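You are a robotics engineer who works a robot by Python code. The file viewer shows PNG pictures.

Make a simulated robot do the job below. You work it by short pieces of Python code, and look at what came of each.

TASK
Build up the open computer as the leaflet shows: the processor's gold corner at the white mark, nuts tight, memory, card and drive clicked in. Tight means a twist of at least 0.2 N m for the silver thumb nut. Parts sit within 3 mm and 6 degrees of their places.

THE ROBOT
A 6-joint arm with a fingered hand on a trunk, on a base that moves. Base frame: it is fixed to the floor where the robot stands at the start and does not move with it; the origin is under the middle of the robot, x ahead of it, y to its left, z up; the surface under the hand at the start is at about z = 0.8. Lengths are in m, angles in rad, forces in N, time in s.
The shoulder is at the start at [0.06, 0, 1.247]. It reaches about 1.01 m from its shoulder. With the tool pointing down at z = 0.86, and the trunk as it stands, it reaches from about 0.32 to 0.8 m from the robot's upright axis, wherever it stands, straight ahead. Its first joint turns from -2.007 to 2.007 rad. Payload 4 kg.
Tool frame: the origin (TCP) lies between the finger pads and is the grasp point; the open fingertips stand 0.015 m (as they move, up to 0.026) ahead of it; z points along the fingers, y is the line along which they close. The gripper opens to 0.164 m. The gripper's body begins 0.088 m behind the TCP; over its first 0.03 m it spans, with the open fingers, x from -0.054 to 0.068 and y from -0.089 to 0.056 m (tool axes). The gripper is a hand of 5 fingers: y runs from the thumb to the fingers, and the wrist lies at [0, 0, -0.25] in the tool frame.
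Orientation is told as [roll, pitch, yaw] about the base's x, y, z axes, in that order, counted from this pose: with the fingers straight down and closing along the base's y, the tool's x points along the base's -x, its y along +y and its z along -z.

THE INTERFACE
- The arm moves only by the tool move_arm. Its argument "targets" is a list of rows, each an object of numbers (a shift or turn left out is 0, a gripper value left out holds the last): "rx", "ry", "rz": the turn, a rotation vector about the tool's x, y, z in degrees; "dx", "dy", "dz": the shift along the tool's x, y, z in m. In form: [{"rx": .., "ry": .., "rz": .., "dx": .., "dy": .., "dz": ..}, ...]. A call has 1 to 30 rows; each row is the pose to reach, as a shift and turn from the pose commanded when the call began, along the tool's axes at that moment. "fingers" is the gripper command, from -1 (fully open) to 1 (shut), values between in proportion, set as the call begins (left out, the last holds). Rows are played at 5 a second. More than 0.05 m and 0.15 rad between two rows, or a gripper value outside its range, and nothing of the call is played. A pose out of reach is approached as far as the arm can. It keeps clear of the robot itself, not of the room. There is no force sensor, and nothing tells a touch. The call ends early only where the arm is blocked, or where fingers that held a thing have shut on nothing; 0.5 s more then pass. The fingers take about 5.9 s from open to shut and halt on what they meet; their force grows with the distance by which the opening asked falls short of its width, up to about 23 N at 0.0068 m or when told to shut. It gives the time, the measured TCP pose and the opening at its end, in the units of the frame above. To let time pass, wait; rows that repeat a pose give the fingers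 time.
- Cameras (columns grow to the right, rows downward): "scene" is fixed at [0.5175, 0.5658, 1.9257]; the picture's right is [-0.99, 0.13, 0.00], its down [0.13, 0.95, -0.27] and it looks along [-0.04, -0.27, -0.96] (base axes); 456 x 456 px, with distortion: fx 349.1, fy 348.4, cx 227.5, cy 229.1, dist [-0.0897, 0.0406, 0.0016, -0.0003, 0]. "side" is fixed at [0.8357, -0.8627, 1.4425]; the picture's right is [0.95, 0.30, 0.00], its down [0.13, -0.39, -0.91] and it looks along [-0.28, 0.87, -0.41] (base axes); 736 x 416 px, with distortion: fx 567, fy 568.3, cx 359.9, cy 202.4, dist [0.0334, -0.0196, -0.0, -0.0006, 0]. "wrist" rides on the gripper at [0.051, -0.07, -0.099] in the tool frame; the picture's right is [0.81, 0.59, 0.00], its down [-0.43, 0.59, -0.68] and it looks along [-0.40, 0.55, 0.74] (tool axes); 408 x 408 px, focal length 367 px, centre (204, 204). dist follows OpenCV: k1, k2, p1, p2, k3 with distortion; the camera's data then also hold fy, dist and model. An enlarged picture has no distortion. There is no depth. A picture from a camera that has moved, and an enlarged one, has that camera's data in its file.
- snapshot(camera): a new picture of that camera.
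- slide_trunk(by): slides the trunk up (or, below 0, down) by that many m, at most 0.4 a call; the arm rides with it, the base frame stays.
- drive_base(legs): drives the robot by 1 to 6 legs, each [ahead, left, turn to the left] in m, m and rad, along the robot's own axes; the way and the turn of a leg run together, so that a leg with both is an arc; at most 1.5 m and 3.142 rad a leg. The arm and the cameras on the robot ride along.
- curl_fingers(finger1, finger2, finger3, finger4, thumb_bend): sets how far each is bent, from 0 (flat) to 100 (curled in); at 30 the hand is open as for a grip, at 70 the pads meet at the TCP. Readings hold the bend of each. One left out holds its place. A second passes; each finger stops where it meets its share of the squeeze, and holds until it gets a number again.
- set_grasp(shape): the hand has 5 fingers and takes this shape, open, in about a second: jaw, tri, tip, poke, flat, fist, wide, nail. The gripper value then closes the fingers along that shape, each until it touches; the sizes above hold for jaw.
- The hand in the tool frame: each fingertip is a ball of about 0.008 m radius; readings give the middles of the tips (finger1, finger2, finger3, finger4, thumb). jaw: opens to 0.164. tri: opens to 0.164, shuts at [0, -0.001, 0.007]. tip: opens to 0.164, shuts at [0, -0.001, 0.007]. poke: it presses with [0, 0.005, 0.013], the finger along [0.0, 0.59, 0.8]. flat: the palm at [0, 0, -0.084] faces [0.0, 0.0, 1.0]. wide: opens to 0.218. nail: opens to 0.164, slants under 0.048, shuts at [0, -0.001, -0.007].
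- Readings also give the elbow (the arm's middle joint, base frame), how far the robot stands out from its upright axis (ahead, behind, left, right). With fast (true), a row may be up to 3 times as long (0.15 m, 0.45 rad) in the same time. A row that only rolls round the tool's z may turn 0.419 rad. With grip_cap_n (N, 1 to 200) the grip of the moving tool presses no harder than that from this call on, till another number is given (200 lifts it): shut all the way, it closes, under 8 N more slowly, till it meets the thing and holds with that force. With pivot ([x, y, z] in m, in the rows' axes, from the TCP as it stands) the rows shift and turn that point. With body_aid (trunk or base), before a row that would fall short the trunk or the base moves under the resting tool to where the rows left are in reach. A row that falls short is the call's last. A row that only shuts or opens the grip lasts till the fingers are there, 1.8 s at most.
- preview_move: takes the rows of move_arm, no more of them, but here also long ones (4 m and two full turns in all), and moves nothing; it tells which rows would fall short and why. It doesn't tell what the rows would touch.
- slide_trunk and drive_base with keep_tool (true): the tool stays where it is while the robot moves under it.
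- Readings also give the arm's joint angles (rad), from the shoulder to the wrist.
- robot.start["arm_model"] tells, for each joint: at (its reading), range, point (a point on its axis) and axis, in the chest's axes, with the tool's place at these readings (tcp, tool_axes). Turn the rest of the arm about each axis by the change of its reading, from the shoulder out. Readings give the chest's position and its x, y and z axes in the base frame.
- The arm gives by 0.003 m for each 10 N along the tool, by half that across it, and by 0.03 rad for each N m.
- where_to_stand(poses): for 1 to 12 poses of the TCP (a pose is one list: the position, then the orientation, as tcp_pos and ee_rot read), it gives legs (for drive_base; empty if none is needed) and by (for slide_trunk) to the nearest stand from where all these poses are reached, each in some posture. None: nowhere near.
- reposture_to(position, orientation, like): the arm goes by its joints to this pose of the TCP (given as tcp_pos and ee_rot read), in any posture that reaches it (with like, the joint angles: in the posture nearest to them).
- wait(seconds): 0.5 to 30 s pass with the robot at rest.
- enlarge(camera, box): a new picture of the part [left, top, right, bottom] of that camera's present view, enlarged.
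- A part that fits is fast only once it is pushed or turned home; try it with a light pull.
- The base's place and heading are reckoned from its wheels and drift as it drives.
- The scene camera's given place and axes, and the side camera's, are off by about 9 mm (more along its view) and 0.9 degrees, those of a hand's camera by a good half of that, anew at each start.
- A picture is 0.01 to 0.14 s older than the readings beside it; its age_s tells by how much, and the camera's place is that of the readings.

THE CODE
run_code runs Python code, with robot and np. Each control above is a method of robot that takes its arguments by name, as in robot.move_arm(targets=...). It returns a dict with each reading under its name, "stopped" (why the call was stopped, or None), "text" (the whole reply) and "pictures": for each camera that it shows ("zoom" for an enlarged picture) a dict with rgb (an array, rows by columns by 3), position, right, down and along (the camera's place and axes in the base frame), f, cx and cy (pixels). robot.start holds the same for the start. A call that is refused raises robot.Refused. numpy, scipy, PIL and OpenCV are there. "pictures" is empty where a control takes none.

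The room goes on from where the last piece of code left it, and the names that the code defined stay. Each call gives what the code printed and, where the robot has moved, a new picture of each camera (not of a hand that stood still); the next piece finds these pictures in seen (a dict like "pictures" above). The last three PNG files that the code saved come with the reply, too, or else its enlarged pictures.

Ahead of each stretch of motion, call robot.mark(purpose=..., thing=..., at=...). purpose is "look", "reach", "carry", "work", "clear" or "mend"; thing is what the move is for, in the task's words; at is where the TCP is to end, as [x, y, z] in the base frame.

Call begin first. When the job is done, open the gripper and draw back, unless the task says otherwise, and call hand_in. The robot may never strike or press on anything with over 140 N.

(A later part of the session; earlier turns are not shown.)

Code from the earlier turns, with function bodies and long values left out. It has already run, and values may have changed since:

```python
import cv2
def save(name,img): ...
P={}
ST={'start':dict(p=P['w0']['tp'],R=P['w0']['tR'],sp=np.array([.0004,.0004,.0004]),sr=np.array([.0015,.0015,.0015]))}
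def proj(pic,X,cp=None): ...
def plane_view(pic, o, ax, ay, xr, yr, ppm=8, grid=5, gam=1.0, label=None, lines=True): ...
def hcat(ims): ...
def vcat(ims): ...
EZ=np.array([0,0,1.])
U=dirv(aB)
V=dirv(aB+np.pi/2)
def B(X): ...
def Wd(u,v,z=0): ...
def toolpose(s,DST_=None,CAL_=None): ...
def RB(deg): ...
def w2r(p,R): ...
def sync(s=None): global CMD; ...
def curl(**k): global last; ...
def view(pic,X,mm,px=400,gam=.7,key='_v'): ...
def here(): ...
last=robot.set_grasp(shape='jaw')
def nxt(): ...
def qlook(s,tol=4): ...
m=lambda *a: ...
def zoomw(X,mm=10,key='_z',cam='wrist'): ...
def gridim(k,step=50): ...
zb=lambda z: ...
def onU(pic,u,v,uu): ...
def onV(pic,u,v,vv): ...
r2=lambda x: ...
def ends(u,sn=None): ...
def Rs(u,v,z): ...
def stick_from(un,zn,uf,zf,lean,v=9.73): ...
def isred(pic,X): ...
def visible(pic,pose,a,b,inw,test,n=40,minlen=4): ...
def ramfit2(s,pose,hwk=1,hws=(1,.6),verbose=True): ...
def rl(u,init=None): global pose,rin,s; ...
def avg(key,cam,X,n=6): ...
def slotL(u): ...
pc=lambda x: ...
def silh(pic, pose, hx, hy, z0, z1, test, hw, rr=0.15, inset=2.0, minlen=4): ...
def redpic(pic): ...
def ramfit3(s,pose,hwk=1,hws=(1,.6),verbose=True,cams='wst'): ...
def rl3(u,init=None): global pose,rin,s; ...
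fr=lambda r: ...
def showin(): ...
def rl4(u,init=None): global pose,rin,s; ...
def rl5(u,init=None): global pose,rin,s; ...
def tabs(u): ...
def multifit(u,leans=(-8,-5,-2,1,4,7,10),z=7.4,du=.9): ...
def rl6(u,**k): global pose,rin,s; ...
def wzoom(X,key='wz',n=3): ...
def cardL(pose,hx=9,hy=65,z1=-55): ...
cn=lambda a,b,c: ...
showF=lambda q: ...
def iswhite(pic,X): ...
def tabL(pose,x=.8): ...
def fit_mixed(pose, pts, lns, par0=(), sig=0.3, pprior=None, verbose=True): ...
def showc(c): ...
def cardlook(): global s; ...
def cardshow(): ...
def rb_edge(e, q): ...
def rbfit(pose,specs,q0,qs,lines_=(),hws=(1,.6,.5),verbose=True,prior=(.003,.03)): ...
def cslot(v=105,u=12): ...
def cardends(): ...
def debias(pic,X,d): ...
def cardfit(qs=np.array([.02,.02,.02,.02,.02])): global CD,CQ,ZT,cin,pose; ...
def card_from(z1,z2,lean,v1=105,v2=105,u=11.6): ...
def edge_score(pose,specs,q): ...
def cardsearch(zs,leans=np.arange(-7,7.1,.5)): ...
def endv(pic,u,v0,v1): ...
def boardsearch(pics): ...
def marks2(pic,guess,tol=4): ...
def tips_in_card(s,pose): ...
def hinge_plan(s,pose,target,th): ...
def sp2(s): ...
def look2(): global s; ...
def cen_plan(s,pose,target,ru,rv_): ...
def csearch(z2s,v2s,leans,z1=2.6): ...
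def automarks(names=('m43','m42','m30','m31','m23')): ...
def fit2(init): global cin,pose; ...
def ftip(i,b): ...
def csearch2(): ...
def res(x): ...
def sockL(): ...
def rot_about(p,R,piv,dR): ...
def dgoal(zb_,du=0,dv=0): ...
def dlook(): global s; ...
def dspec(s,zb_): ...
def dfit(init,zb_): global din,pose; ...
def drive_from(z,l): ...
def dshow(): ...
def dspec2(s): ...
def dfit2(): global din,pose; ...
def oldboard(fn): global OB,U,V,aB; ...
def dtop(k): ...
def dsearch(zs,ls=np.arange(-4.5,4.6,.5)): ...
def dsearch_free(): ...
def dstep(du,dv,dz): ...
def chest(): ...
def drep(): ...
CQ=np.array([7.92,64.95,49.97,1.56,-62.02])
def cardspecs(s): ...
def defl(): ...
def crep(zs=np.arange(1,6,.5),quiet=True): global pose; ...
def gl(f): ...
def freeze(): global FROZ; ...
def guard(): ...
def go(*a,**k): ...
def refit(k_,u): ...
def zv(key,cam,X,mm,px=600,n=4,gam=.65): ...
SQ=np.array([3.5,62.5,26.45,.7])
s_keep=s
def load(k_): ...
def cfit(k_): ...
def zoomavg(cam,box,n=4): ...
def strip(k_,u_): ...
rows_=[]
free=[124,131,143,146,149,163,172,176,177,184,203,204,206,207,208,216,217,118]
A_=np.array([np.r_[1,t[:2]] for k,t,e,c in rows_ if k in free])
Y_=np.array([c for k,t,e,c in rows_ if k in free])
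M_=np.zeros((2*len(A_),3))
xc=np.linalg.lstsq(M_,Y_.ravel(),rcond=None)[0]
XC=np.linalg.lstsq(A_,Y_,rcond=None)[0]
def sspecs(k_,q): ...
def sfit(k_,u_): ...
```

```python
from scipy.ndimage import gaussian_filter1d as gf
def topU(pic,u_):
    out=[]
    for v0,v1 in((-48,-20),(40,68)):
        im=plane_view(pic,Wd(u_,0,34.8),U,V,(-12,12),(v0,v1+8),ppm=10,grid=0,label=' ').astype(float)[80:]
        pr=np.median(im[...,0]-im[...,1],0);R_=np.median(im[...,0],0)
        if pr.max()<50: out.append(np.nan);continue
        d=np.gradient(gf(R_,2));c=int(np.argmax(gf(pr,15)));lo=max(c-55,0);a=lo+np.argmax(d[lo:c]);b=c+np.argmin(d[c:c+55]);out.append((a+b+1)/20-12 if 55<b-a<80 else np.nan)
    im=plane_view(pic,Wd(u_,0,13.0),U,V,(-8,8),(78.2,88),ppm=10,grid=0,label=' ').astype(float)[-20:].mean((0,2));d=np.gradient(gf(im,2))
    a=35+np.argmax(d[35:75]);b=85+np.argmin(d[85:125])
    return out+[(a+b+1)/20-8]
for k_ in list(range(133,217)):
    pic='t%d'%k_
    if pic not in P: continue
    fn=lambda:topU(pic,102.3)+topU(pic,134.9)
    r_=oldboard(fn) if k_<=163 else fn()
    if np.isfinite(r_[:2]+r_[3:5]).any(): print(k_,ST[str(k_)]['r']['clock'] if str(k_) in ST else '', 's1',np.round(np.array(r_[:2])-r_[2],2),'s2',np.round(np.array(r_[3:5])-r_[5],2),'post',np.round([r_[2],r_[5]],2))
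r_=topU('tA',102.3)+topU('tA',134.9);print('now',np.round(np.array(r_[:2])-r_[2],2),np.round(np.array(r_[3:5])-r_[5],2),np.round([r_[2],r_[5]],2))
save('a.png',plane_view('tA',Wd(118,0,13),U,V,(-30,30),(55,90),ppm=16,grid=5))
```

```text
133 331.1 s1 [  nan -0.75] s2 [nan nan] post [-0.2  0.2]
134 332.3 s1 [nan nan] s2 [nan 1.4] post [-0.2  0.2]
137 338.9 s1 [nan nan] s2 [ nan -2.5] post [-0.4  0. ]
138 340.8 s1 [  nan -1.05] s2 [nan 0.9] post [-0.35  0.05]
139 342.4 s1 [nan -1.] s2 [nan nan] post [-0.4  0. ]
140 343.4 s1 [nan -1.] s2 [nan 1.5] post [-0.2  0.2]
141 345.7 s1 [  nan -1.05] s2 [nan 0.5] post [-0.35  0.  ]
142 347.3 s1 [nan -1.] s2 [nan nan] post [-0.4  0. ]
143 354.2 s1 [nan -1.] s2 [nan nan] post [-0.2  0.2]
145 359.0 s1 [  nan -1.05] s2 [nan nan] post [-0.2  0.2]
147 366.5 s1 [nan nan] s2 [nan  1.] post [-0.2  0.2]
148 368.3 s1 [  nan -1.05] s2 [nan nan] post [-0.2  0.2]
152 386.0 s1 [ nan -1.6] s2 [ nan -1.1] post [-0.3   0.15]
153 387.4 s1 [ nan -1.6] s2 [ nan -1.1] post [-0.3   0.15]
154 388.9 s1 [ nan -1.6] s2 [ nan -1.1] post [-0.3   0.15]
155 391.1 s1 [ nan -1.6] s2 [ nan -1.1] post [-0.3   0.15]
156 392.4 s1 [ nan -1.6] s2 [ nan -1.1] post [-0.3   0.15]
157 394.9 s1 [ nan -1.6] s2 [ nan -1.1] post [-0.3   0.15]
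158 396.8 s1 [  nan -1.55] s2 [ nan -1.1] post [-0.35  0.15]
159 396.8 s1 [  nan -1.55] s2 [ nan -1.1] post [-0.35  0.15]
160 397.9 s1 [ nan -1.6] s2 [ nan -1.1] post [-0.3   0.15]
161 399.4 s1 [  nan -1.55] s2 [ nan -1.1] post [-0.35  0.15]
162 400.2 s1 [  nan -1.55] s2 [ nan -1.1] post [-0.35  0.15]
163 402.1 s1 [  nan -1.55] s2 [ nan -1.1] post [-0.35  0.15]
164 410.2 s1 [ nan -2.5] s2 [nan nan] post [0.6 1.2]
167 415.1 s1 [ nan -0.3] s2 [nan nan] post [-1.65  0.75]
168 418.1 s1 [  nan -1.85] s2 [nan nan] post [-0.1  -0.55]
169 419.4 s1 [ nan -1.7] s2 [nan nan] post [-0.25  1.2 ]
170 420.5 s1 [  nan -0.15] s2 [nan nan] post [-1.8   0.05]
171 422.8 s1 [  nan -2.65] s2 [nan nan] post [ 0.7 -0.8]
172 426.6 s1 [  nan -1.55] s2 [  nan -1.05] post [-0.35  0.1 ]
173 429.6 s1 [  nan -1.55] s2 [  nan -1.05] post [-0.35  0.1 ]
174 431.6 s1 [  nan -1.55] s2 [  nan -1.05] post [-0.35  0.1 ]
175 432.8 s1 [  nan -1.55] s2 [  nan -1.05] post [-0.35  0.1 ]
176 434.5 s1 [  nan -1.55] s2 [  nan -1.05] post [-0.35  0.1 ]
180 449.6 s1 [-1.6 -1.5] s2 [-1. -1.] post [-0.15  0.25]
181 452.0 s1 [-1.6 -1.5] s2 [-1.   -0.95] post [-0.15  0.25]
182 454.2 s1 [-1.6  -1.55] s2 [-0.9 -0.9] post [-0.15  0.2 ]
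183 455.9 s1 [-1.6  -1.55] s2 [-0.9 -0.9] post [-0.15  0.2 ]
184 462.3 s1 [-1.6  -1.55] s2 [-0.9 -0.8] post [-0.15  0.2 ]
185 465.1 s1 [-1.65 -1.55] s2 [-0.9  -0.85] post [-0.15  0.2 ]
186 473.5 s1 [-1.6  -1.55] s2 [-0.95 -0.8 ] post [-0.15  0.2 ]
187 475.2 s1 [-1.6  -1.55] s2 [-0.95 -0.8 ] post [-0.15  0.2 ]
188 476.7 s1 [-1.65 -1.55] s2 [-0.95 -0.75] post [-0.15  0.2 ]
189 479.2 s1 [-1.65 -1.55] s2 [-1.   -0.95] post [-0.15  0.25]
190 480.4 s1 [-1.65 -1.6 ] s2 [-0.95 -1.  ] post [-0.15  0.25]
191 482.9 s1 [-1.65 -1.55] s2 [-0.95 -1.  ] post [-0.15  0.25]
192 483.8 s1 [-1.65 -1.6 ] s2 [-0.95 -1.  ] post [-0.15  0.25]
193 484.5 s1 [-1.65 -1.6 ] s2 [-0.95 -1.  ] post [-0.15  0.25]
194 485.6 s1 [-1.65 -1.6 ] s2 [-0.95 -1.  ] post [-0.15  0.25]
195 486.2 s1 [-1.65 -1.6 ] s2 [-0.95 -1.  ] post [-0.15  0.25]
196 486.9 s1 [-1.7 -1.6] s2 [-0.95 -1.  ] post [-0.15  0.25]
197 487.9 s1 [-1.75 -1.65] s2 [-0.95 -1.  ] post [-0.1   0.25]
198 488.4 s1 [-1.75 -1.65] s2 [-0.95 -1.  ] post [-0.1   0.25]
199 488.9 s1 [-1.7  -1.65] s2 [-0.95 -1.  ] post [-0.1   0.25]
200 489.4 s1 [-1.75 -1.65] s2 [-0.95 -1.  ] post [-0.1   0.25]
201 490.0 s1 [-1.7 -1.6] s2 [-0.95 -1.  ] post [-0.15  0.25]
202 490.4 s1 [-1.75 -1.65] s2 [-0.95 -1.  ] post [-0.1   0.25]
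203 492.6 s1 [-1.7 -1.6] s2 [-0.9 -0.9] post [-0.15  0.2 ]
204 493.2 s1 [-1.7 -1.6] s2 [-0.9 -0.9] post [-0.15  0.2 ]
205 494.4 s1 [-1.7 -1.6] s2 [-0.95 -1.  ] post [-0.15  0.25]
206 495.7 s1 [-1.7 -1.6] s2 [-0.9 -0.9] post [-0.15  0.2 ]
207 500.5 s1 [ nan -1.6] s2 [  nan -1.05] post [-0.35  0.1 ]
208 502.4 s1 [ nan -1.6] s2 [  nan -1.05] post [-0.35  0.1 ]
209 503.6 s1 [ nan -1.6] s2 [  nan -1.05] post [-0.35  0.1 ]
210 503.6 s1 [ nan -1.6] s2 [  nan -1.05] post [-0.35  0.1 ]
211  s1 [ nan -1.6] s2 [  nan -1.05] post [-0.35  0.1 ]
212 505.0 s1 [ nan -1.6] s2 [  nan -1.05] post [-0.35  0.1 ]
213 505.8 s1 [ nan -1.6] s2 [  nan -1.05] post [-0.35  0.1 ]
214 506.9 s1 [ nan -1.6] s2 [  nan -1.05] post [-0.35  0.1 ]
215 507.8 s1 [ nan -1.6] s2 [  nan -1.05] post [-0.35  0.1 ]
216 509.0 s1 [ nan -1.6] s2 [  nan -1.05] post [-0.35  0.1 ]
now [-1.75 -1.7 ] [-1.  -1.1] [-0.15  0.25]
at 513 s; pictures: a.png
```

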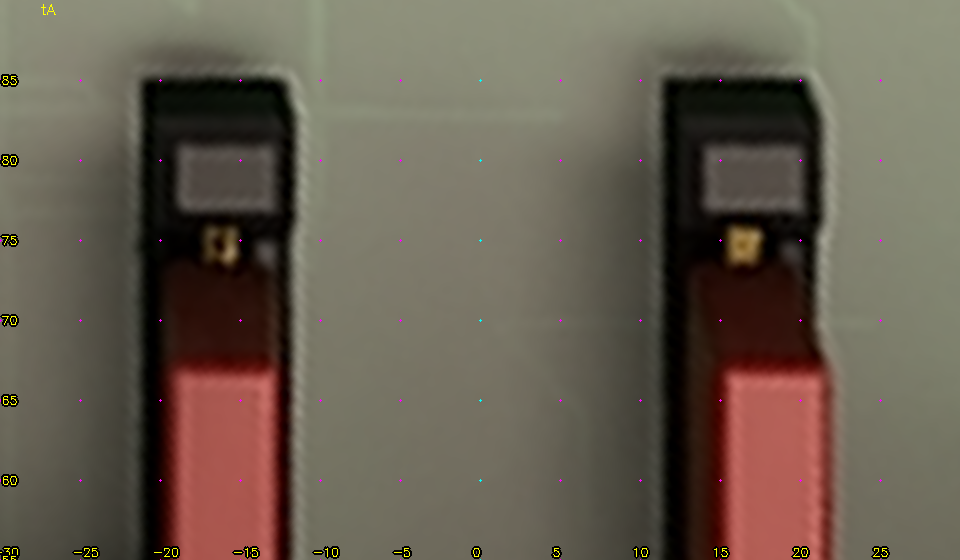

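```python
prev=None
for k_ in sorted([k for k in ST if k.isdigit()],key=int):
    r_=ST[k_].get('r')
    if r_ and int(k_)<=110 and 'shape' in r_:
        t_=np.round(np.array(r_['fingertips'])*1000,1)
        key=(r_['shape'],tuple(r_['bend']))
        if key!=prev: print(k_,r_['shape'],[int(b) for b in r_['bend']],r_['grip_width'],'hand',np.round(oldboard(lambda:B(toolpose(k_)[0]))),'f1',t_[0],'f2',t_[1],'f3',t_[2],'th',t_[4])
        prev=key
```

```text
.9 14.9  5.8] f3 [-10.3  12.9   6. ] th [ -1.3 -16.6   6.5]
31 jaw [61, 61, 61, 61, 61] 0.0353 hand [45.  1. 72.] f1 [25.4 -8.4  7.5] f2 [16.2 21.2  7.3] f3 [-14.6  21.5   7. ] th [  0.3 -25.9   7.1]
32 jaw [66, 66, 66, 66, 65] 0.0179 hand [45.  1. 70.] f1 [16.6 -6.2  7.7] f2 [ 9.6 14.4  5.8] f3 [-10.4  13.2   6.6] th [  0.1 -17.4   6. ]
33 jaw [62, 62, 62, 62, 62] 0.034 hand [47.  3. 72.] f1 [23.9 -7.9  5.8] f2 [15.6 20.1  7.1] f3 [-15.5  21.5   6.3] th [  0.6 -25.4   6.4]
34 jaw [67, 66, 66, 67, 66] 0.0185 hand [45.  3. 71.] f1 [14.8 -6.   6. ] f2 [10.  14.3  5.7] f3 [-12.3  13.2   5.2] th [  0.5 -14.3   5.9]
35 jaw [62, 62, 62, 61, 62] 0.0341 hand [46.  0. 70.] f1 [24.  -7.7  7.9] f2 [15.1 19.1  6.3] f3 [-14.6  19.5   5.7] th [ -0.5 -25.    7.1]
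36 jaw [67, 67, 66, 66, 66] 0.0182 hand [47.  2. 68.] f1 [15.2 -5.1  5.8] f2 [ 9.3 13.7  4.4] f3 [-8.9 15.1  6.2] th [  0.1 -15.5   5.9]
37 jaw [62, 62, 62, 62, 62] 0.0343 hand [46.  1. 70.] f1 [23.8 -8.8  6.5] f2 [14.5 19.9  6.6] f3 [-15.1  19.8   6.9] th [  0. -25.   7.]
38 jaw [67, 67, 65, 66, 66] 0.0181 hand [47.  2. 68.] f1 [14.  -5.2  4.4] f2 [ 8.2 14.5  6. ] f3 [-10.9  13.7   6.8] th [  0.2 -15.7   6.6]
39 jaw [62, 62, 62, 62, 62] 0.0345 hand [45.  1. 69.] f1 [24.3 -7.9  5.7] f2 [14.9 19.6  6.8] f3 [-14.7  19.9   6.8] th [ -0.3 -25.9   7.4]
40 jaw [71, 71, 71, 69, 66] 0.0143 hand [54.  8. 73.] f1 [ 6.7 -7.   3.1] f2 [10.1  2.3  1.8] f3 [ 6.5 15.1  3.4] th [ -0.4 -16.2   7.1]
41 jaw [60, 60, 60, 60, 60] 0.0415 hand [ 38.   9. 112.] f1 [26.5 -9.1  6.4] f2 [16.4 23.7  6.5] f3 [-18.3  22.7   7.2] th [ -0.3 -28.8   6.8]
43 jaw [67, 65, 65, 66, 66] 0.0164 hand [-368.  311.    4.] f1 [16.  -4.2  6.8] f2 [10.8 14.   6.3] f3 [-11.2  14.9   6.8] th [ -0.1 -15.4   6.8]
44 jaw [67, 65, 65, 66, 67] 0.0156 hand [-43.   0. 102.] f1 [14.8 -4.8  6. ] f2 [11.4 14.4  7.5] f3 [-11.2  14.9   6.8] th [ -0.1 -15.4   6.8]
47 jaw [62, 62, 62, 62, 61] 0.0346 hand [-44.  -0.  71.] f1 [23.4 -8.5  7.5] f2 [15.2 19.5  5.8] f3 [-15.   20.4   5.5] th [ -0.5 -24.4   5.8]
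48 jaw [66, 66, 66, 66, 65] 0.0204 hand [-44.   1.  70.] f1 [15.1 -5.1  6. ] f2 [10.3 12.9  5.7] f3 [-9.8 13.9  5.9] th [  0.2 -16.8   4.7]
49 jaw [62, 62, 62, 62, 62] 0.0345 hand [-43.   1.  71.] f1 [24.2 -8.2  7.3] f2 [14.9 19.8  7.2] f3 [-15.   19.2   6. ] th [  0.7 -25.6   5.3]
50 jaw [66, 66, 66, 66, 65] 0.0192 hand [-44.   1.  69.] f1 [15.1 -5.1  6.4] f2 [10.9 13.4  6.6] f3 [-9.7 14.4  5.8] th [  0.4 -14.5   4.6]
51 jaw [62, 61, 62, 62, 62] 0.034 hand [-43.   0.  69.] f1 [24.9 -7.5  6.5] f2 [15.1 20.   7.1] f3 [-14.7  21.2   5.7] th [  0.7 -24.6   6.4]
52 jaw [66, 66, 65, 65, 66] 0.0168 hand [-43.  -0.  67.] f1 [15.7 -4.3  6.9] f2 [10.6 12.7  7.5] f3 [-9.5 16.1  7. ] th [  0.2 -15.8   5.5]
53 jaw [67, 66, 65, 65, 66] 0.0171 hand [-44.   1.  68.] f1 [15.1 -4.2  6.6] f2 [10.4 11.9  7.1] f3 [-11.   14.    6.3] th [  0.2 -15.8   5.5]
56 jaw [62, 61, 62, 61, 62] 0.034 hand [-43.   1.  68.] f1 [24.3 -8.5  6. ] f2 [15.  21.2  7.1] f3 [-15.1  20.5   6.3] th [ -0.8 -24.5   6.7]
57 jaw [66, 66, 66, 67, 65] 0.0195 hand [-44.   0.  67.] f1 [16.4 -6.2  6.5] f2 [ 9.9 13.5  6. ] f3 [-9.9 13.2  6.4] th [ -0.2 -17.6   5.9]
58 jaw [66, 66, 66, 66, 65] 0.0197 hand [-44.   0.  67.] f1 [16.4 -6.2  6.5] f2 [ 9.2 13.2  5.4] f3 [-9.9 13.2  6.4] th [ -0.2 -17.6   5.9]
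59 jaw [66, 66, 66, 67, 65] 0.0197 hand [-44.   0.  67.] f1 [16.4 -6.2  6.5] f2 [ 8.1 13.2  6.1] f3 [-10.5  14.    5.6] th [ -0.2 -17.6   5.9]
61 jaw [66, 66, 66, 66, 65] 0.0202 hand [-44.   0.  67.] f1 [16.4 -6.2  6.5] f2 [ 8.7 14.   6.5] f3 [-10.   12.5   5.8] th [ -0.2 -17.6   5.9]
63 jaw [66, 66, 66, 67, 65] 0.0199 hand [-44.   0.  67.] f1 [16.6 -5.4  5.9] f2 [10.  13.6  5.7] f3 [-10.1  14.4   5.8] th [ -0.2 -17.6   5.9]
64 jaw [66, 66, 66, 66, 65] 0.0197 hand [-44.  -0.  68.] f1 [16.6 -5.4  5.9] f2 [ 8.9 13.4  6.4] f3 [-10.1  14.4   5.8] th [ -0.2 -17.6   5.9]
65 jaw [66, 66, 66, 67, 65] 0.0201 hand [-44.   0.  67.] f1 [16.6 -5.4  5.9] f2 [ 8.9 13.4  6.4] f3 [-10.1  14.4   5.8] th [ -0.2 -17.6   5.9]
68 jaw [62, 61, 62, 62, 62] 0.0341 hand [-44.   1.  68.] f1 [24.2 -8.2  5.6] f2 [14.4 20.5  6.7] f3 [-15.5  20.4   5.9] th [  0.4 -24.6   7.2]
69 jaw [66, 65, 66, 66, 65] 0.0184 hand [-44.   1.  68.] f1 [15.5 -5.2  7.3] f2 [11.1 13.9  7.2] f3 [-10.9  12.8   6.4] th [ -0.8 -15.6   5.4]
70 jaw [66, 66, 66, 66, 65] 0.0184 hand [-44.  -0.  68.] f1 [16.8 -5.5  6.5] f2 [10.  14.1  6.7] f3 [-11.7  12.8   5.9] th [ -0.8 -15.6   5.4]
72 jaw [66, 66, 66, 67, 65] 0.0186 hand [-44.  -0.  68.] f1 [16.8 -5.5  6.5] f2 [10.  14.1  6.7] f3 [-9.2 14.   6.4] th [ -0.8 -15.6   5.4]
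76 jaw [67, 66, 66, 69, 65] 0.0186 hand [-44.  -0.  67.] f1 [17.6  5.   4.6] f2 [11.8 13.2  5. ] f3 [-9.3 15.   5.3] th [  0.3 -16.1   5.9]
77 jaw [67, 66, 66, 67, 65] 0.0188 hand [-45.   0.  67.] f1 [16.6  0.6  5.4] f2 [11.5 11.8  6.1] f3 [-8.6 15.3  5.5] th [  0.3 -16.1   5.9]
78 jaw [67, 66, 66, 66, 65] 0.0187 hand [-45.   0.  67.] f1 [15.4 -4.6  6.2] f2 [13.  10.8  5.7] f3 [-7.  15.8  4.9] th [  0.3 -16.1   5.9]
83 fingers [61, 61, 61, 61, 61] 0.0161 hand [-43.   1.  68.] f1 [26.3 -7.6  7.6] f2 [16.4 20.8  7.4] f3 [-15.   21.8   7.5] th [  0.1 -25.8   6.9]
84 jaw [61, 61, 61, 61, 61] 0.0365 hand [43.  1. 69.] f1 [24.9 -8.1  6.7] f2 [16.4 20.8  7.4] f3 [-15.   21.8   7.5] th [  0.1 -25.8   6.9]
85 jaw [66, 66, 67, 66, 65] 0.0179 hand [44.  1. 68.] f1 [15.7 -5.5  5.5] f2 [10.7 13.   6.8] f3 [-9.3 11.8  5.7] th [ -0.2 -17.7   5.6]
89 fingers [61, 61, 61, 61, 61] 0.016 hand [42.  0. 70.] f1 [25.4 -7.3  6.5] f2 [16.1 22.4  7.6] f3 [-14.8  20.3   7.1] th [ -0.6 -27.    6.4]
90 jaw [61, 61, 61, 61, 61] 0.0372 hand [-46.  -0.  69.] f1 [25.4 -7.3  6.5] f2 [16.1 22.4  7.6] f3 [-14.8  20.3   7.1] th [ -0.6 -27.    6.4]
91 jaw [67, 66, 65, 66, 65] 0.0194 hand [-45.  -1.  68.] f1 [14.2 -6.   5.9] f2 [ 9.6 14.4  5.7] f3 [-11.2  14.5   6.1] th [ -0.1 -15.3   4.3]
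92 jaw [66, 66, 66, 66, 65] 0.0194 hand [-45.  -1.  68.] f1 [14.9 -7.8  7.4] f2 [11.1 13.   6. ] f3 [-9.8 14.8  6.1] th [ -0.1 -15.3   4.3]
93 jaw [66, 66, 66, 67, 65] 0.0194 hand [-44.  -1.  68.] f1 [15.3 -7.8  7.4] f2 [12.8 12.   6. ] f3 [-8.  16.   6.1] th [ -0.1 -15.3   4.3]
94 jaw [67, 66, 65, 69, 65] 0.0188 hand [-46.  -1.  68.] f1 [14.2 -5.4  6. ] f2 [11.8 12.2  6.6] f3 [-9.4 17.9  7.7] th [  0.1 -14.    4.5]
95 jaw [68, 66, 65, 68, 65] 0.0188 hand [-47.  -0.  68.] f1 [14.8  2.9  4.2] f2 [12.1 12.4  5.4] f3 [-9.4 17.9  7.7] th [ -0.2 -15.5   4.6]
96 fingers [31, 61, 61, 32, 60] 0.0671 hand [-44.   0.  68.] f1 [ 82.  -27.    7.4] f2 [15.9 22.3  6.7] f3 [-14.9  22.2   6.4] th [  0.4 -27.1   6.4]
97 fingers [0, 62, 62, 6, 66] 0.0999 hand [279.  31.  57.] f1 [112.2 -36.2 -11. ] f2 [14.8 20.2  6.3] f3 [-13.5  20.4   7.6] th [  0.5 -16.    7.7]
98 fingers [0, 67, 67, 6, 70] 0.1009 hand [283.  32.  30.] f1 [112.2 -36.2 -11. ] f2 [ 8.2 12.1  6.5] f3 [-8.3 10.4  7.1] th [ 0.  -8.8  7. ]
99 fingers [0, 68, 68, 6, 70] 0.101 hand [102.   9.  54.] f1 [112.2 -36.2 -11. ] f2 [ 7.1 11.   5.9] f3 [-7.5 10.7  5.9] th [ 0.3 -7.5  5.5]
103 fingers [0, 68, 69, 6, 70] 0.1009 hand [102.  12.  34.] f1 [112.2 -36.2 -11. ] f2 [ 7.9 10.8  5.2] f3 [-7.1 10.7  4.6] th [-0.2 -8.5  6.3]
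104 fingers [0, 68, 68, 6, 70] 0.1009 hand [101.  12.  34.] f1 [112.2 -36.2 -11. ] f2 [ 8.4 10.7  5.5] f3 [-6.8 11.3  5.4] th [-0.2 -8.5  6.3]
105 fingers [0, 66, 66, 6, 70] 0.1019 hand [101.  12.  35.] f1 [112.2 -36.2 -11. ] f2 [ 6.6 11.7  8.2] f3 [-7.2 10.1  8.9] th [ 0.4 -6.1  7.3]
107 fingers [0, 68, 68, 6, 67] 0.1006 hand [105.  12.  30.] f1 [112.2 -36.2 -11. ] f2 [5.5 8.8 8.9] f3 [-6.6  7.6  7.8] th [  0.1 -12.2   5. ]
108 fingers [0, 66, 66, 6, 69] 0.1017 hand [103.  11.  29.] f1 [112.2 -36.2 -11. ] f2 [ 5.6 13.1  9.4] f3 [-7.6 12.4  9.2] th [-0.3 -6.   4.9]
109 fingers [54, 66, 66, 54, 67] 0.024 hand [101.  20.  40.] f1 [ 38.9 -12.6   7.5] f2 [10.2 14.4  6.2] f3 [-9.6 13.8  6.7] th [  0.  -13.6   6.2]
110 fingers [58, 67, 67, 59, 69] 0.0155 hand [101.  20.  41.] f1 [ 29.9 -10.6   6.7] f2 [5.6 8.9 8.9] f3 [-6.1  9.6  8.5] th [ -0.1 -10.3   6.6]
at 513 s; pictures: none, as the robot has not moved
```

```python
s=s_keep;sync(s)
pg=Wd(-22,100.4,58)
robot.mark(purpose='reach',thing='card',at=w2r(pg,RB(90))[0].tolist())
go([(Wd(-20,88,125),RB(86),.02),(Wd(-22,100.4,90),RB(90),.014)],fingers=fr(45))
curl(finger1=51,finger4=51,finger2=58,finger3=58,thumb_bend=65.5)
s=nxt();qlook(s)
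```

```text
t 515.7 stop None | B [-20.4  98.3  89.4] psi 89.87 | meas-cmd [ 1.6 -2.1 -0.6] [-5.9 -1.1 -2.3] | w 0.0729 bend [52.0, 52.0, 52.0, 52.0, 52.0] q6 -0.157 trunk 0.215
t 516.7 stop None | B [-20.4  98.5  89.4] psi 89.87 | meas-cmd [ 1.6 -1.9 -0.6] [-5.9 -1.1 -2.3] | w 0.0292 bend [51.0, 57.0, 57.0, 51.0, 65.0] q6 -0.155 trunk 0.215
tips [[44.8, -13.7, 5.6], [20.8, 27.4, 7.1], [-20.9, 27.9, 7.0], [-44.1, -13.5, 6.6], [0.3, -19.1, 6.9]]
218 true B [-21.16  98.64  89.14] psi 89.85 tilt [ 0.5 -4.9] | true-TC [-0.16 -1.02  3.18] [-2.2  1.2  1.4]
at 517 s; pictures: scene, wrist, side, 4666_zoom.png, 4667_zoom.png, 4668_zoom.png
```

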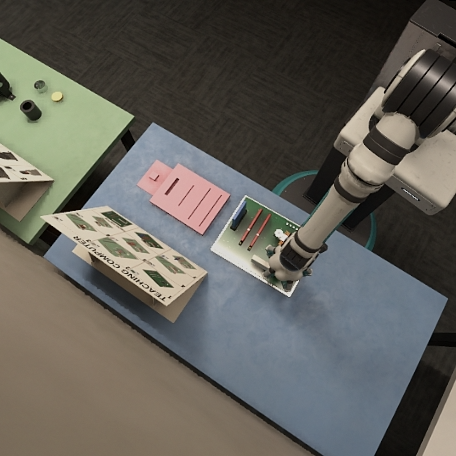

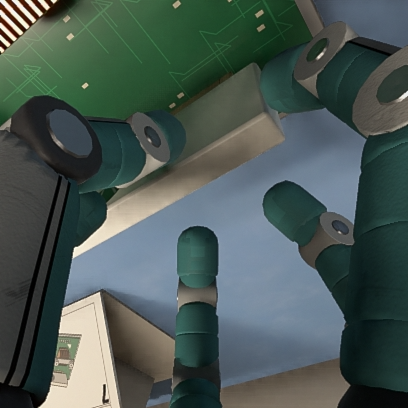

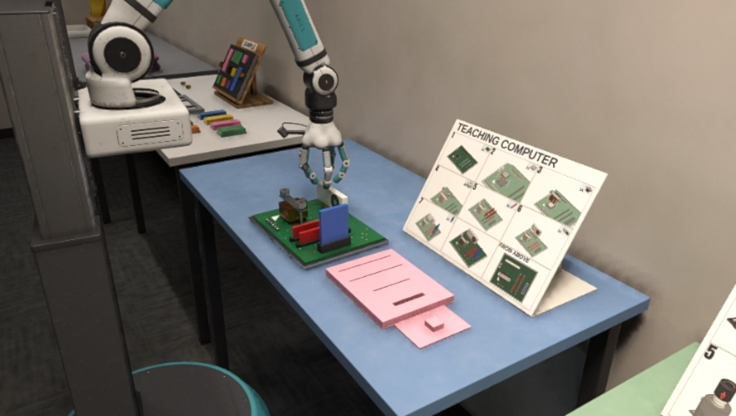

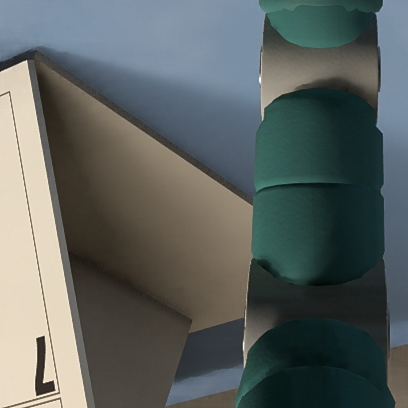

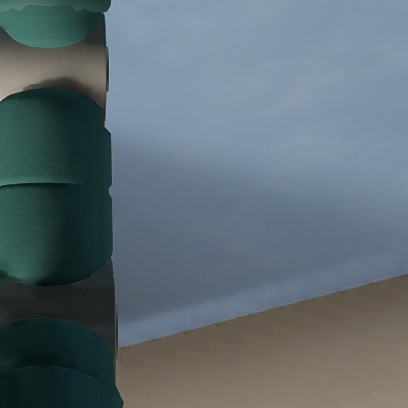

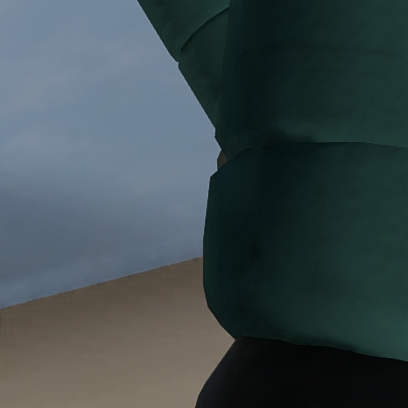

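```python
go([(Wd(-22,100.0,76),RB(90),.008),(Wd(-22,100.0,58.5),RB(90),.007)])
cardlook();print(np.round(B(toolpose(s)[0]),2),chest())
debias('s'+s,Wd(12,105,10),EZ*.0005-V*.0001);debias('t'+s,Wd(12,105,10),(-.2*U+.2*V)*.001)
pose=card_from(2.1,2.1,0,105.05,105.25,11.72)
def specim(sp,q,Q,X=Wd(12,105,40),mm=75):
    ims=[]
    for c in 'stw':
        v_=view(c+s,X,mm,640,key='_a');im=P[v_]['rgb'].copy()
        for pic,e,hw in sp:
            if pic==c+s:
                a,b,r=rb_edge(e,Q);cv2.line(im,*[tuple(int(x) for x in proj(v_,q[0]+q[1]@p_)) for p_ in (a,b)],(255,0,255),1)
        ims.append(im)
    return hcat(ims)
cardspecs0=cardspecs
def cardspecs(s):
    w,sd,t='w'+s,'s'+s,'t'+s
    return [(sd,(1,(-61,-25),-1),4),(sd,(1,(-22,0),-1),4),(sd,(-1,1,(-18,-4)),4),(sd,(-1,(35,61),1),4),
        (t,((-5.5,5.5),1,1),3),(t,(1,(45,61),1),3),(t,(-1,1,(-44,-5)),3),
        (w,(-1,(-61,-45),1),10),(w,(-1,(-10,20),1),10),(w,(-1,(25,45),1),10),(w,(1,(-55,-30),-1),7),(w,((-6,2),-1,1),10)],[]
save('a.png',specim(cardspecs(s)[0],pose,CQ))
```

```text
t 518.3 stop None | B [-23.  101.7  57.3] psi 89.81 | meas-cmd [-1.   1.7 -1.2] [ 0.   3.  -3.3] | w 0.0292 bend [51.0, 57.0, 57.0, 51.0, 65.0] q6 -0.168 trunk 0.215
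219 true B [-22.54 101.47  57.21] psi 89.81 tilt [-3.5  0.1] | true-TC [-0.76  0.37  1.88] [-2.1  4.6 -1.9]
tips [[44.8, -13.7, 5.6], [19.7, 27.1, 7.3], [-20.9, 27.9, 7.0], [-44.1, -13.5, 6.6], [0.3, -19.1, 6.9]]
[-22.54 101.47  57.21] [0.5 1.7]
at 518 s; pictures: scene, wrist, side, a.png
```

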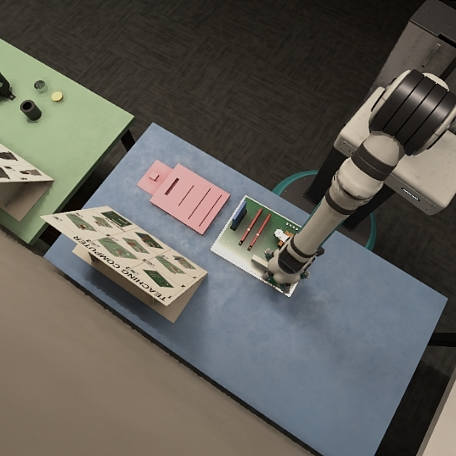

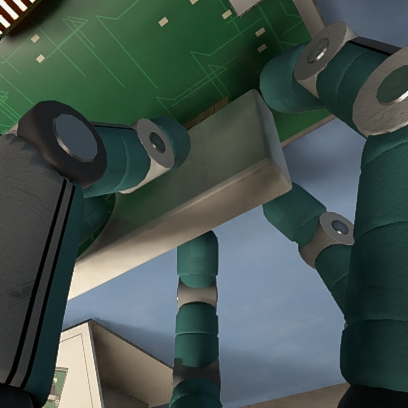

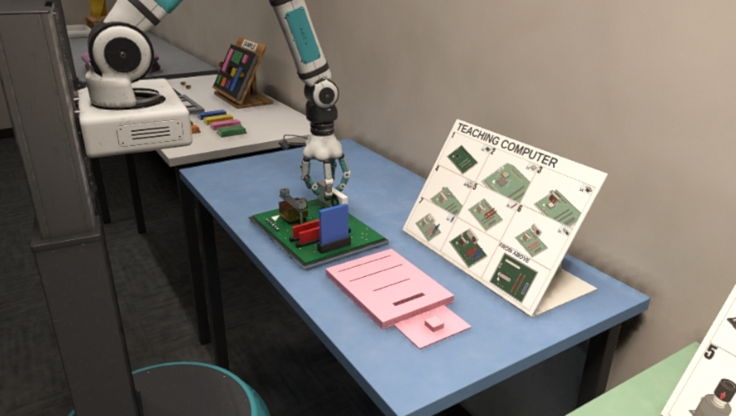

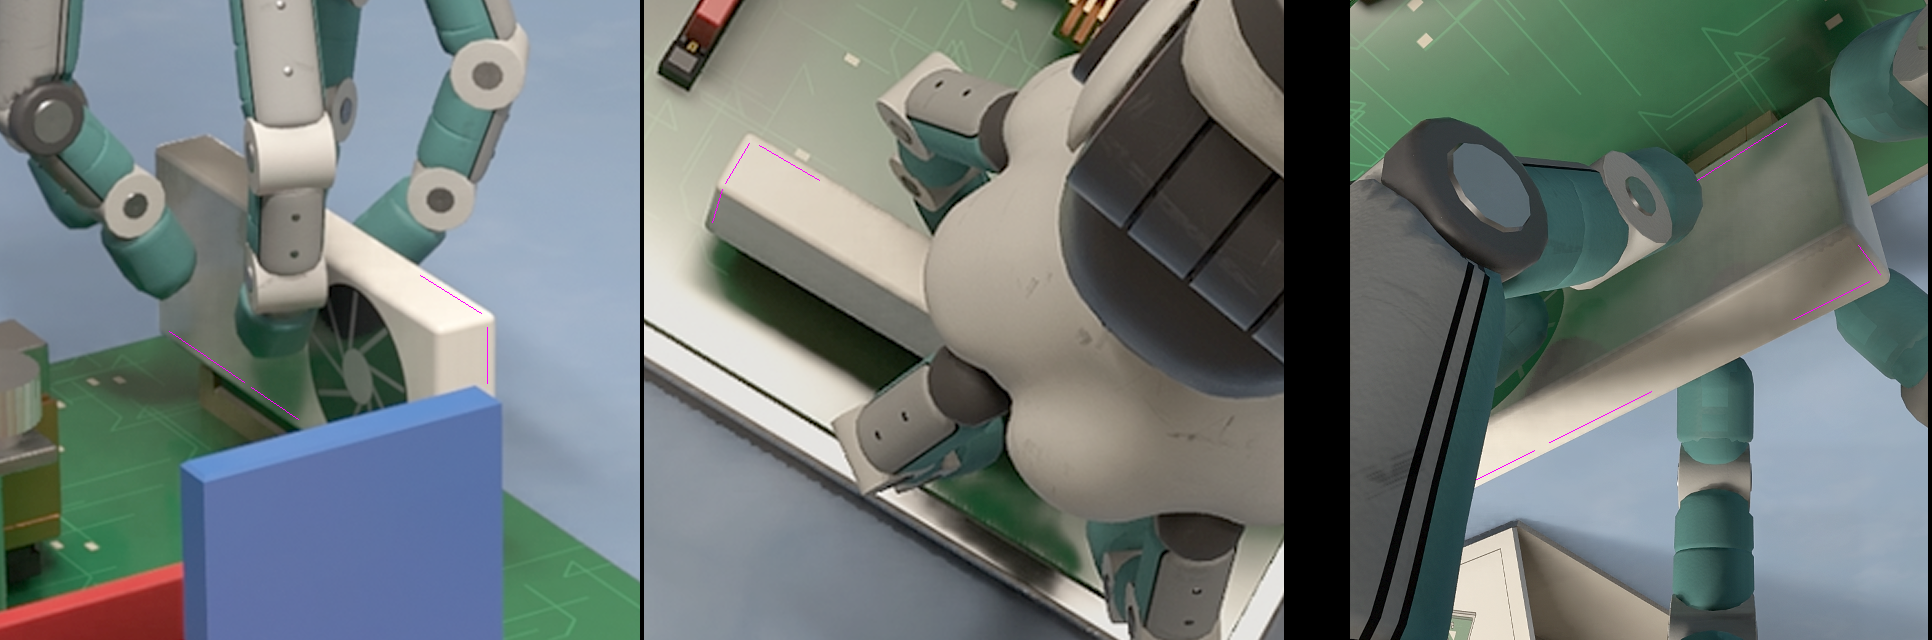

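```python
def cardspecs(s):
    w,sd,t='w'+s,'s'+s,'t'+s
    return [(sd,(1,(-61,-25),-1),4),(sd,(1,(-22,0),-1),4),(sd,(-1,1,(-16,-4)),4),(sd,(-1,(30,61),1),4),(sd,((-5.5,5.5),-1,1),4),(sd,(-1,(-61,-50),1),4),(sd,(1,-1,(-12,-3)),4),
        (t,((-5.5,5.5),1,1),3),(t,(-1,(15,61),-1),3),(t,(-1,1,(-44,-5)),3),
        (w,(-1,(-61,-25),1),10),(w,(-1,(-10,20),1),10),(w,(-1,(22,40),1),10),(w,(1,(-60,-32),-1),7),(w,((-6,-4),-1,1),10)],[]
OFF=defl();crep(np.arange(1.5,3,.5))
curl(finger2=70.5,finger3=70.5,thumb_bend=70.1)
crep(np.arange(1.5,4,.5))
```

```text
220 hand [-22.55 101.47  57.21] defl [-0.  0.  0.] F 0.0 [0.5 1.7] [51.0, 57.0, 57.0, 51.0, 65.0]
top B [ 11.57 105.74  63.73] rot U,V,Z deg [-0.62 -0.34 -0.28] ends [[-31.06, 105.28, 1.46], [54.94, 104.86, 1.98]]
in hand [-34.08   4.39  -6.64] [ 0.62 -0.54  0.1 ]
t 519.6 stop None | B [-21.6 101.5  57.5] psi 89.81 | meas-cmd [0.9 0.  0.3] [ 2.  -0.5  0. ] | w 0.0295 bend [51.0, 61.0, 61.0, 51.0, 70.0] q6 -0.168 trunk 0.215
tips [[44.8, -13.7, 5.6], [12.9, 19.1, 11.2], [-13.4, 19.3, 10.8], [-44.1, -13.5, 6.6], [0.1, -9.6, 8.2]]
221 hand [-22.56 101.91  57.28] defl [-0.02  0.44  0.07] F 0.2 [0.5 1.6] [51.0, 61.0, 61.0, 51.0, 70.0]
top B [ 11.59 107.08  63.73] rot U,V,Z deg [-1.95 -0.38 -0.3 ] ends [[-31.01, 105.19, 1.46], [54.99, 104.75, 2.04]]
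in hand [-34.11   5.27  -6.58] [ 2.07 -0.61  0.15]
at 520 s; pictures: scene, wrist, side, c.png
```

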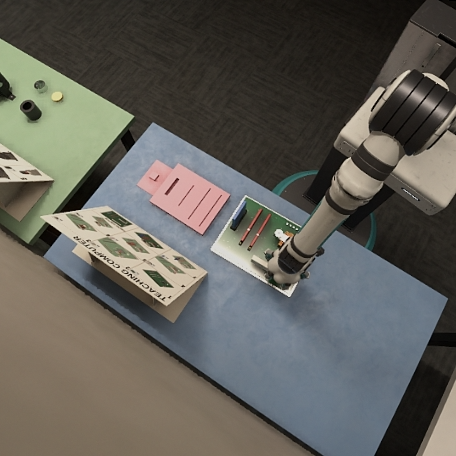

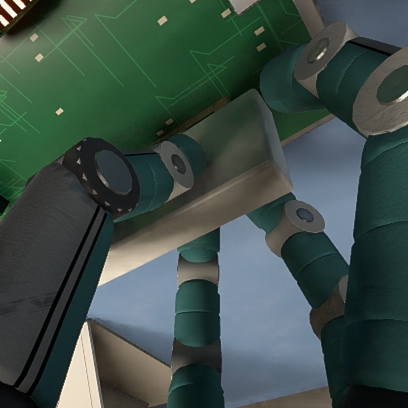

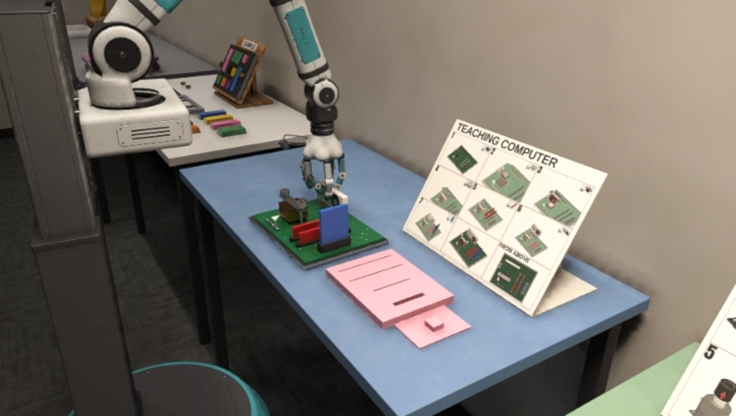

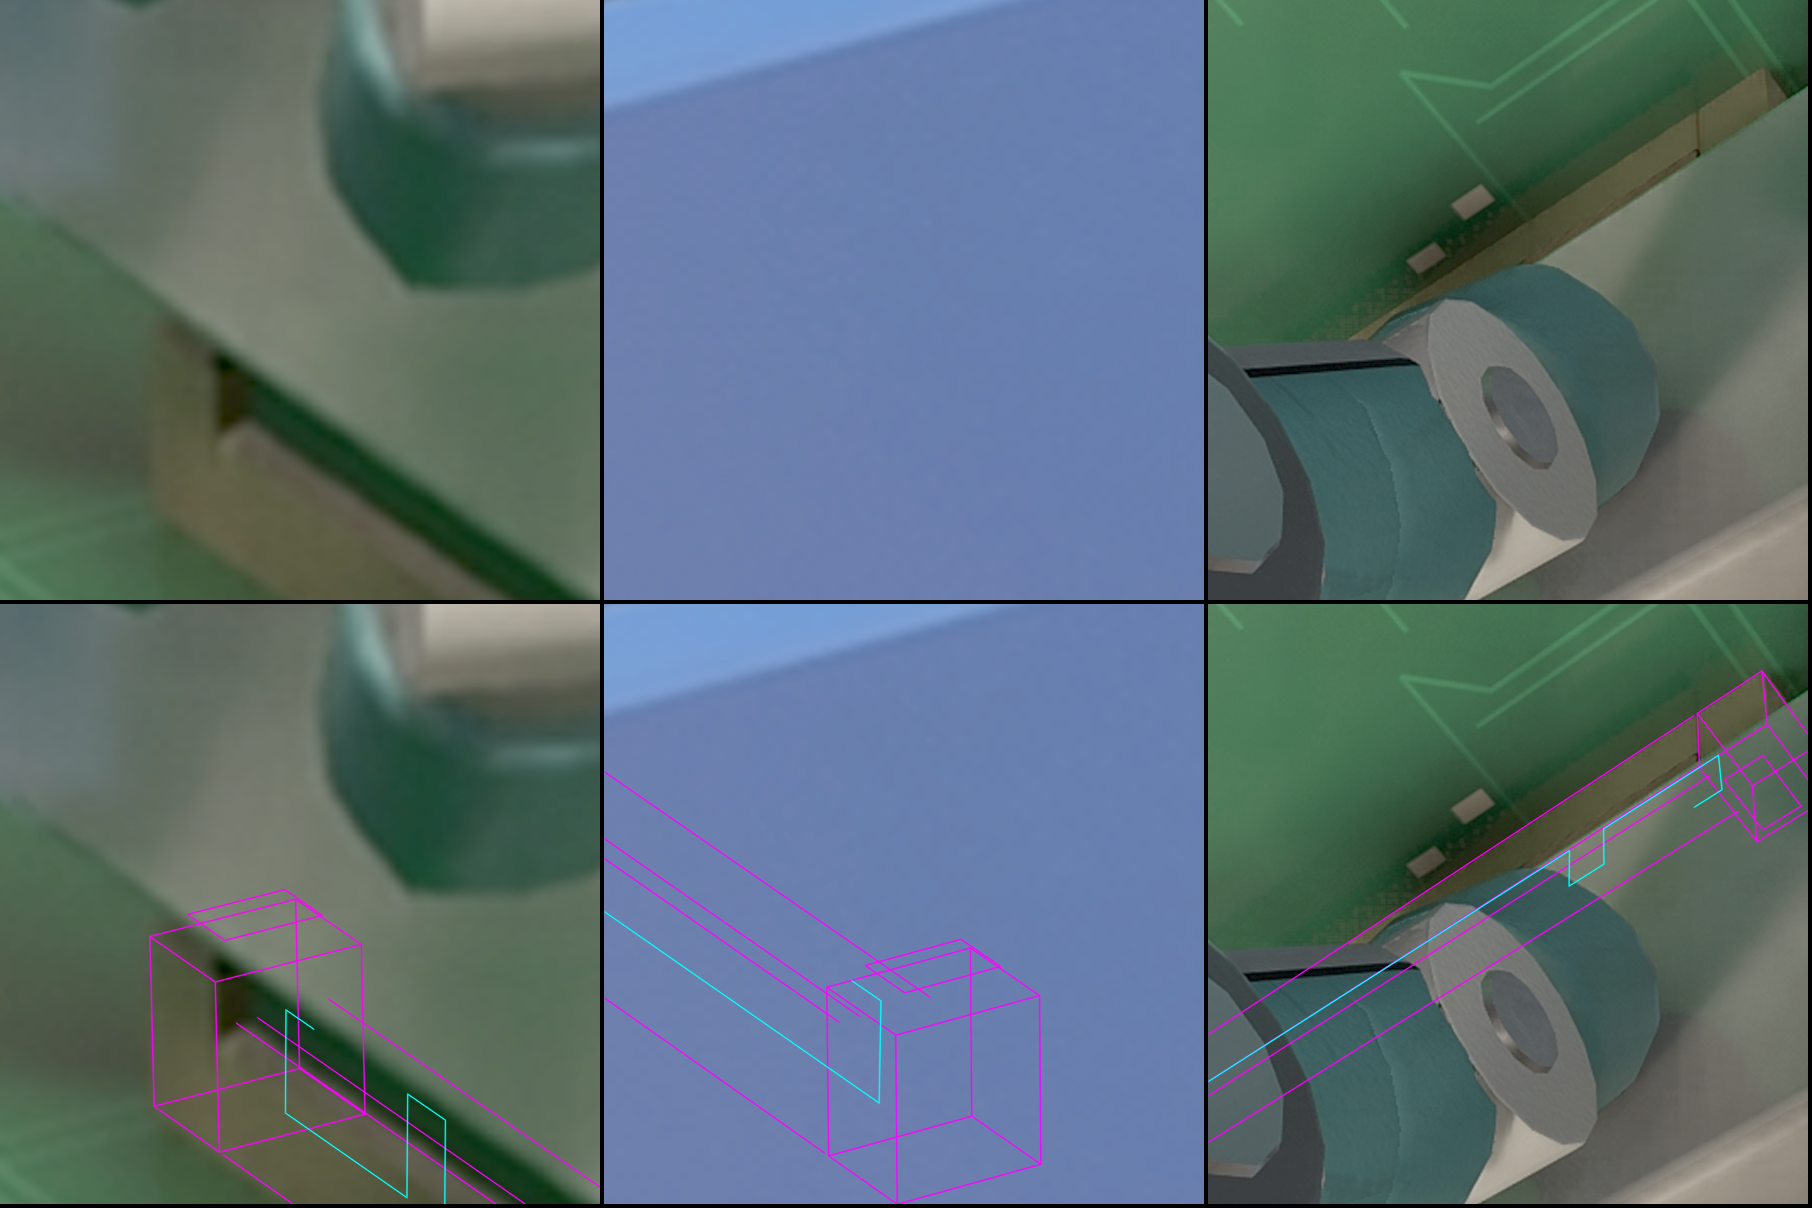

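```python
pa,Ra=here();pb=pa+EZ*.0025-V*.0005
robot.mark(purpose='work',thing='card',at=w2r(pb,Ra)[0].tolist())
go([(pb,Ra,.0015)],sm=2)
def cardsearch(zs,leans=np.arange(-5,5.1,.5)):
    sp,_=cardspecs(s);debias('s'+s,Wd(12,105,10),EZ*.0005-V*.0001);debias('t'+s,Wd(12,105,10),(-.2*U+.2*V)*.001)
    c=[(edge_score(card_from(z1,z2,l),sp,CQ),z1,z2,l) for z1 in zs for z2 in zs[::2] for l in leans];b=max(c);print('best',np.round(b,2));return card_from(b[1],b[2],b[3])
crep(np.arange(1.5,6,.5))
```

```text
t 520.7 stop None | B [-21.7  99.9  59.5] psi 89.81 | meas-cmd [ 0.9 -1.5 -0.3] [ 0.  -1.  -0.7] | w 0.0296 bend [51.0, 60.0, 60.0, 51.0, 70.0] q6 -0.168 trunk 0.215
222 hand [-22.73 100.71  58.37] defl [-0.17 -0.26 -1.33] F -4.4 [0.8 1.8] [51.0, 60.0, 60.0, 51.0, 70.0]
top B [ 11.58 106.06  63.78] rot U,V,Z deg [-0.98 -0.27 -0.29] ends [[-31.13, 105.21, 1.57], [54.87, 104.79, 1.98]]
in hand [-34.27   5.45  -5.55] [ 1.05 -0.52  0.14]
at 521 s; pictures: scene, wrist, side, c.png
```

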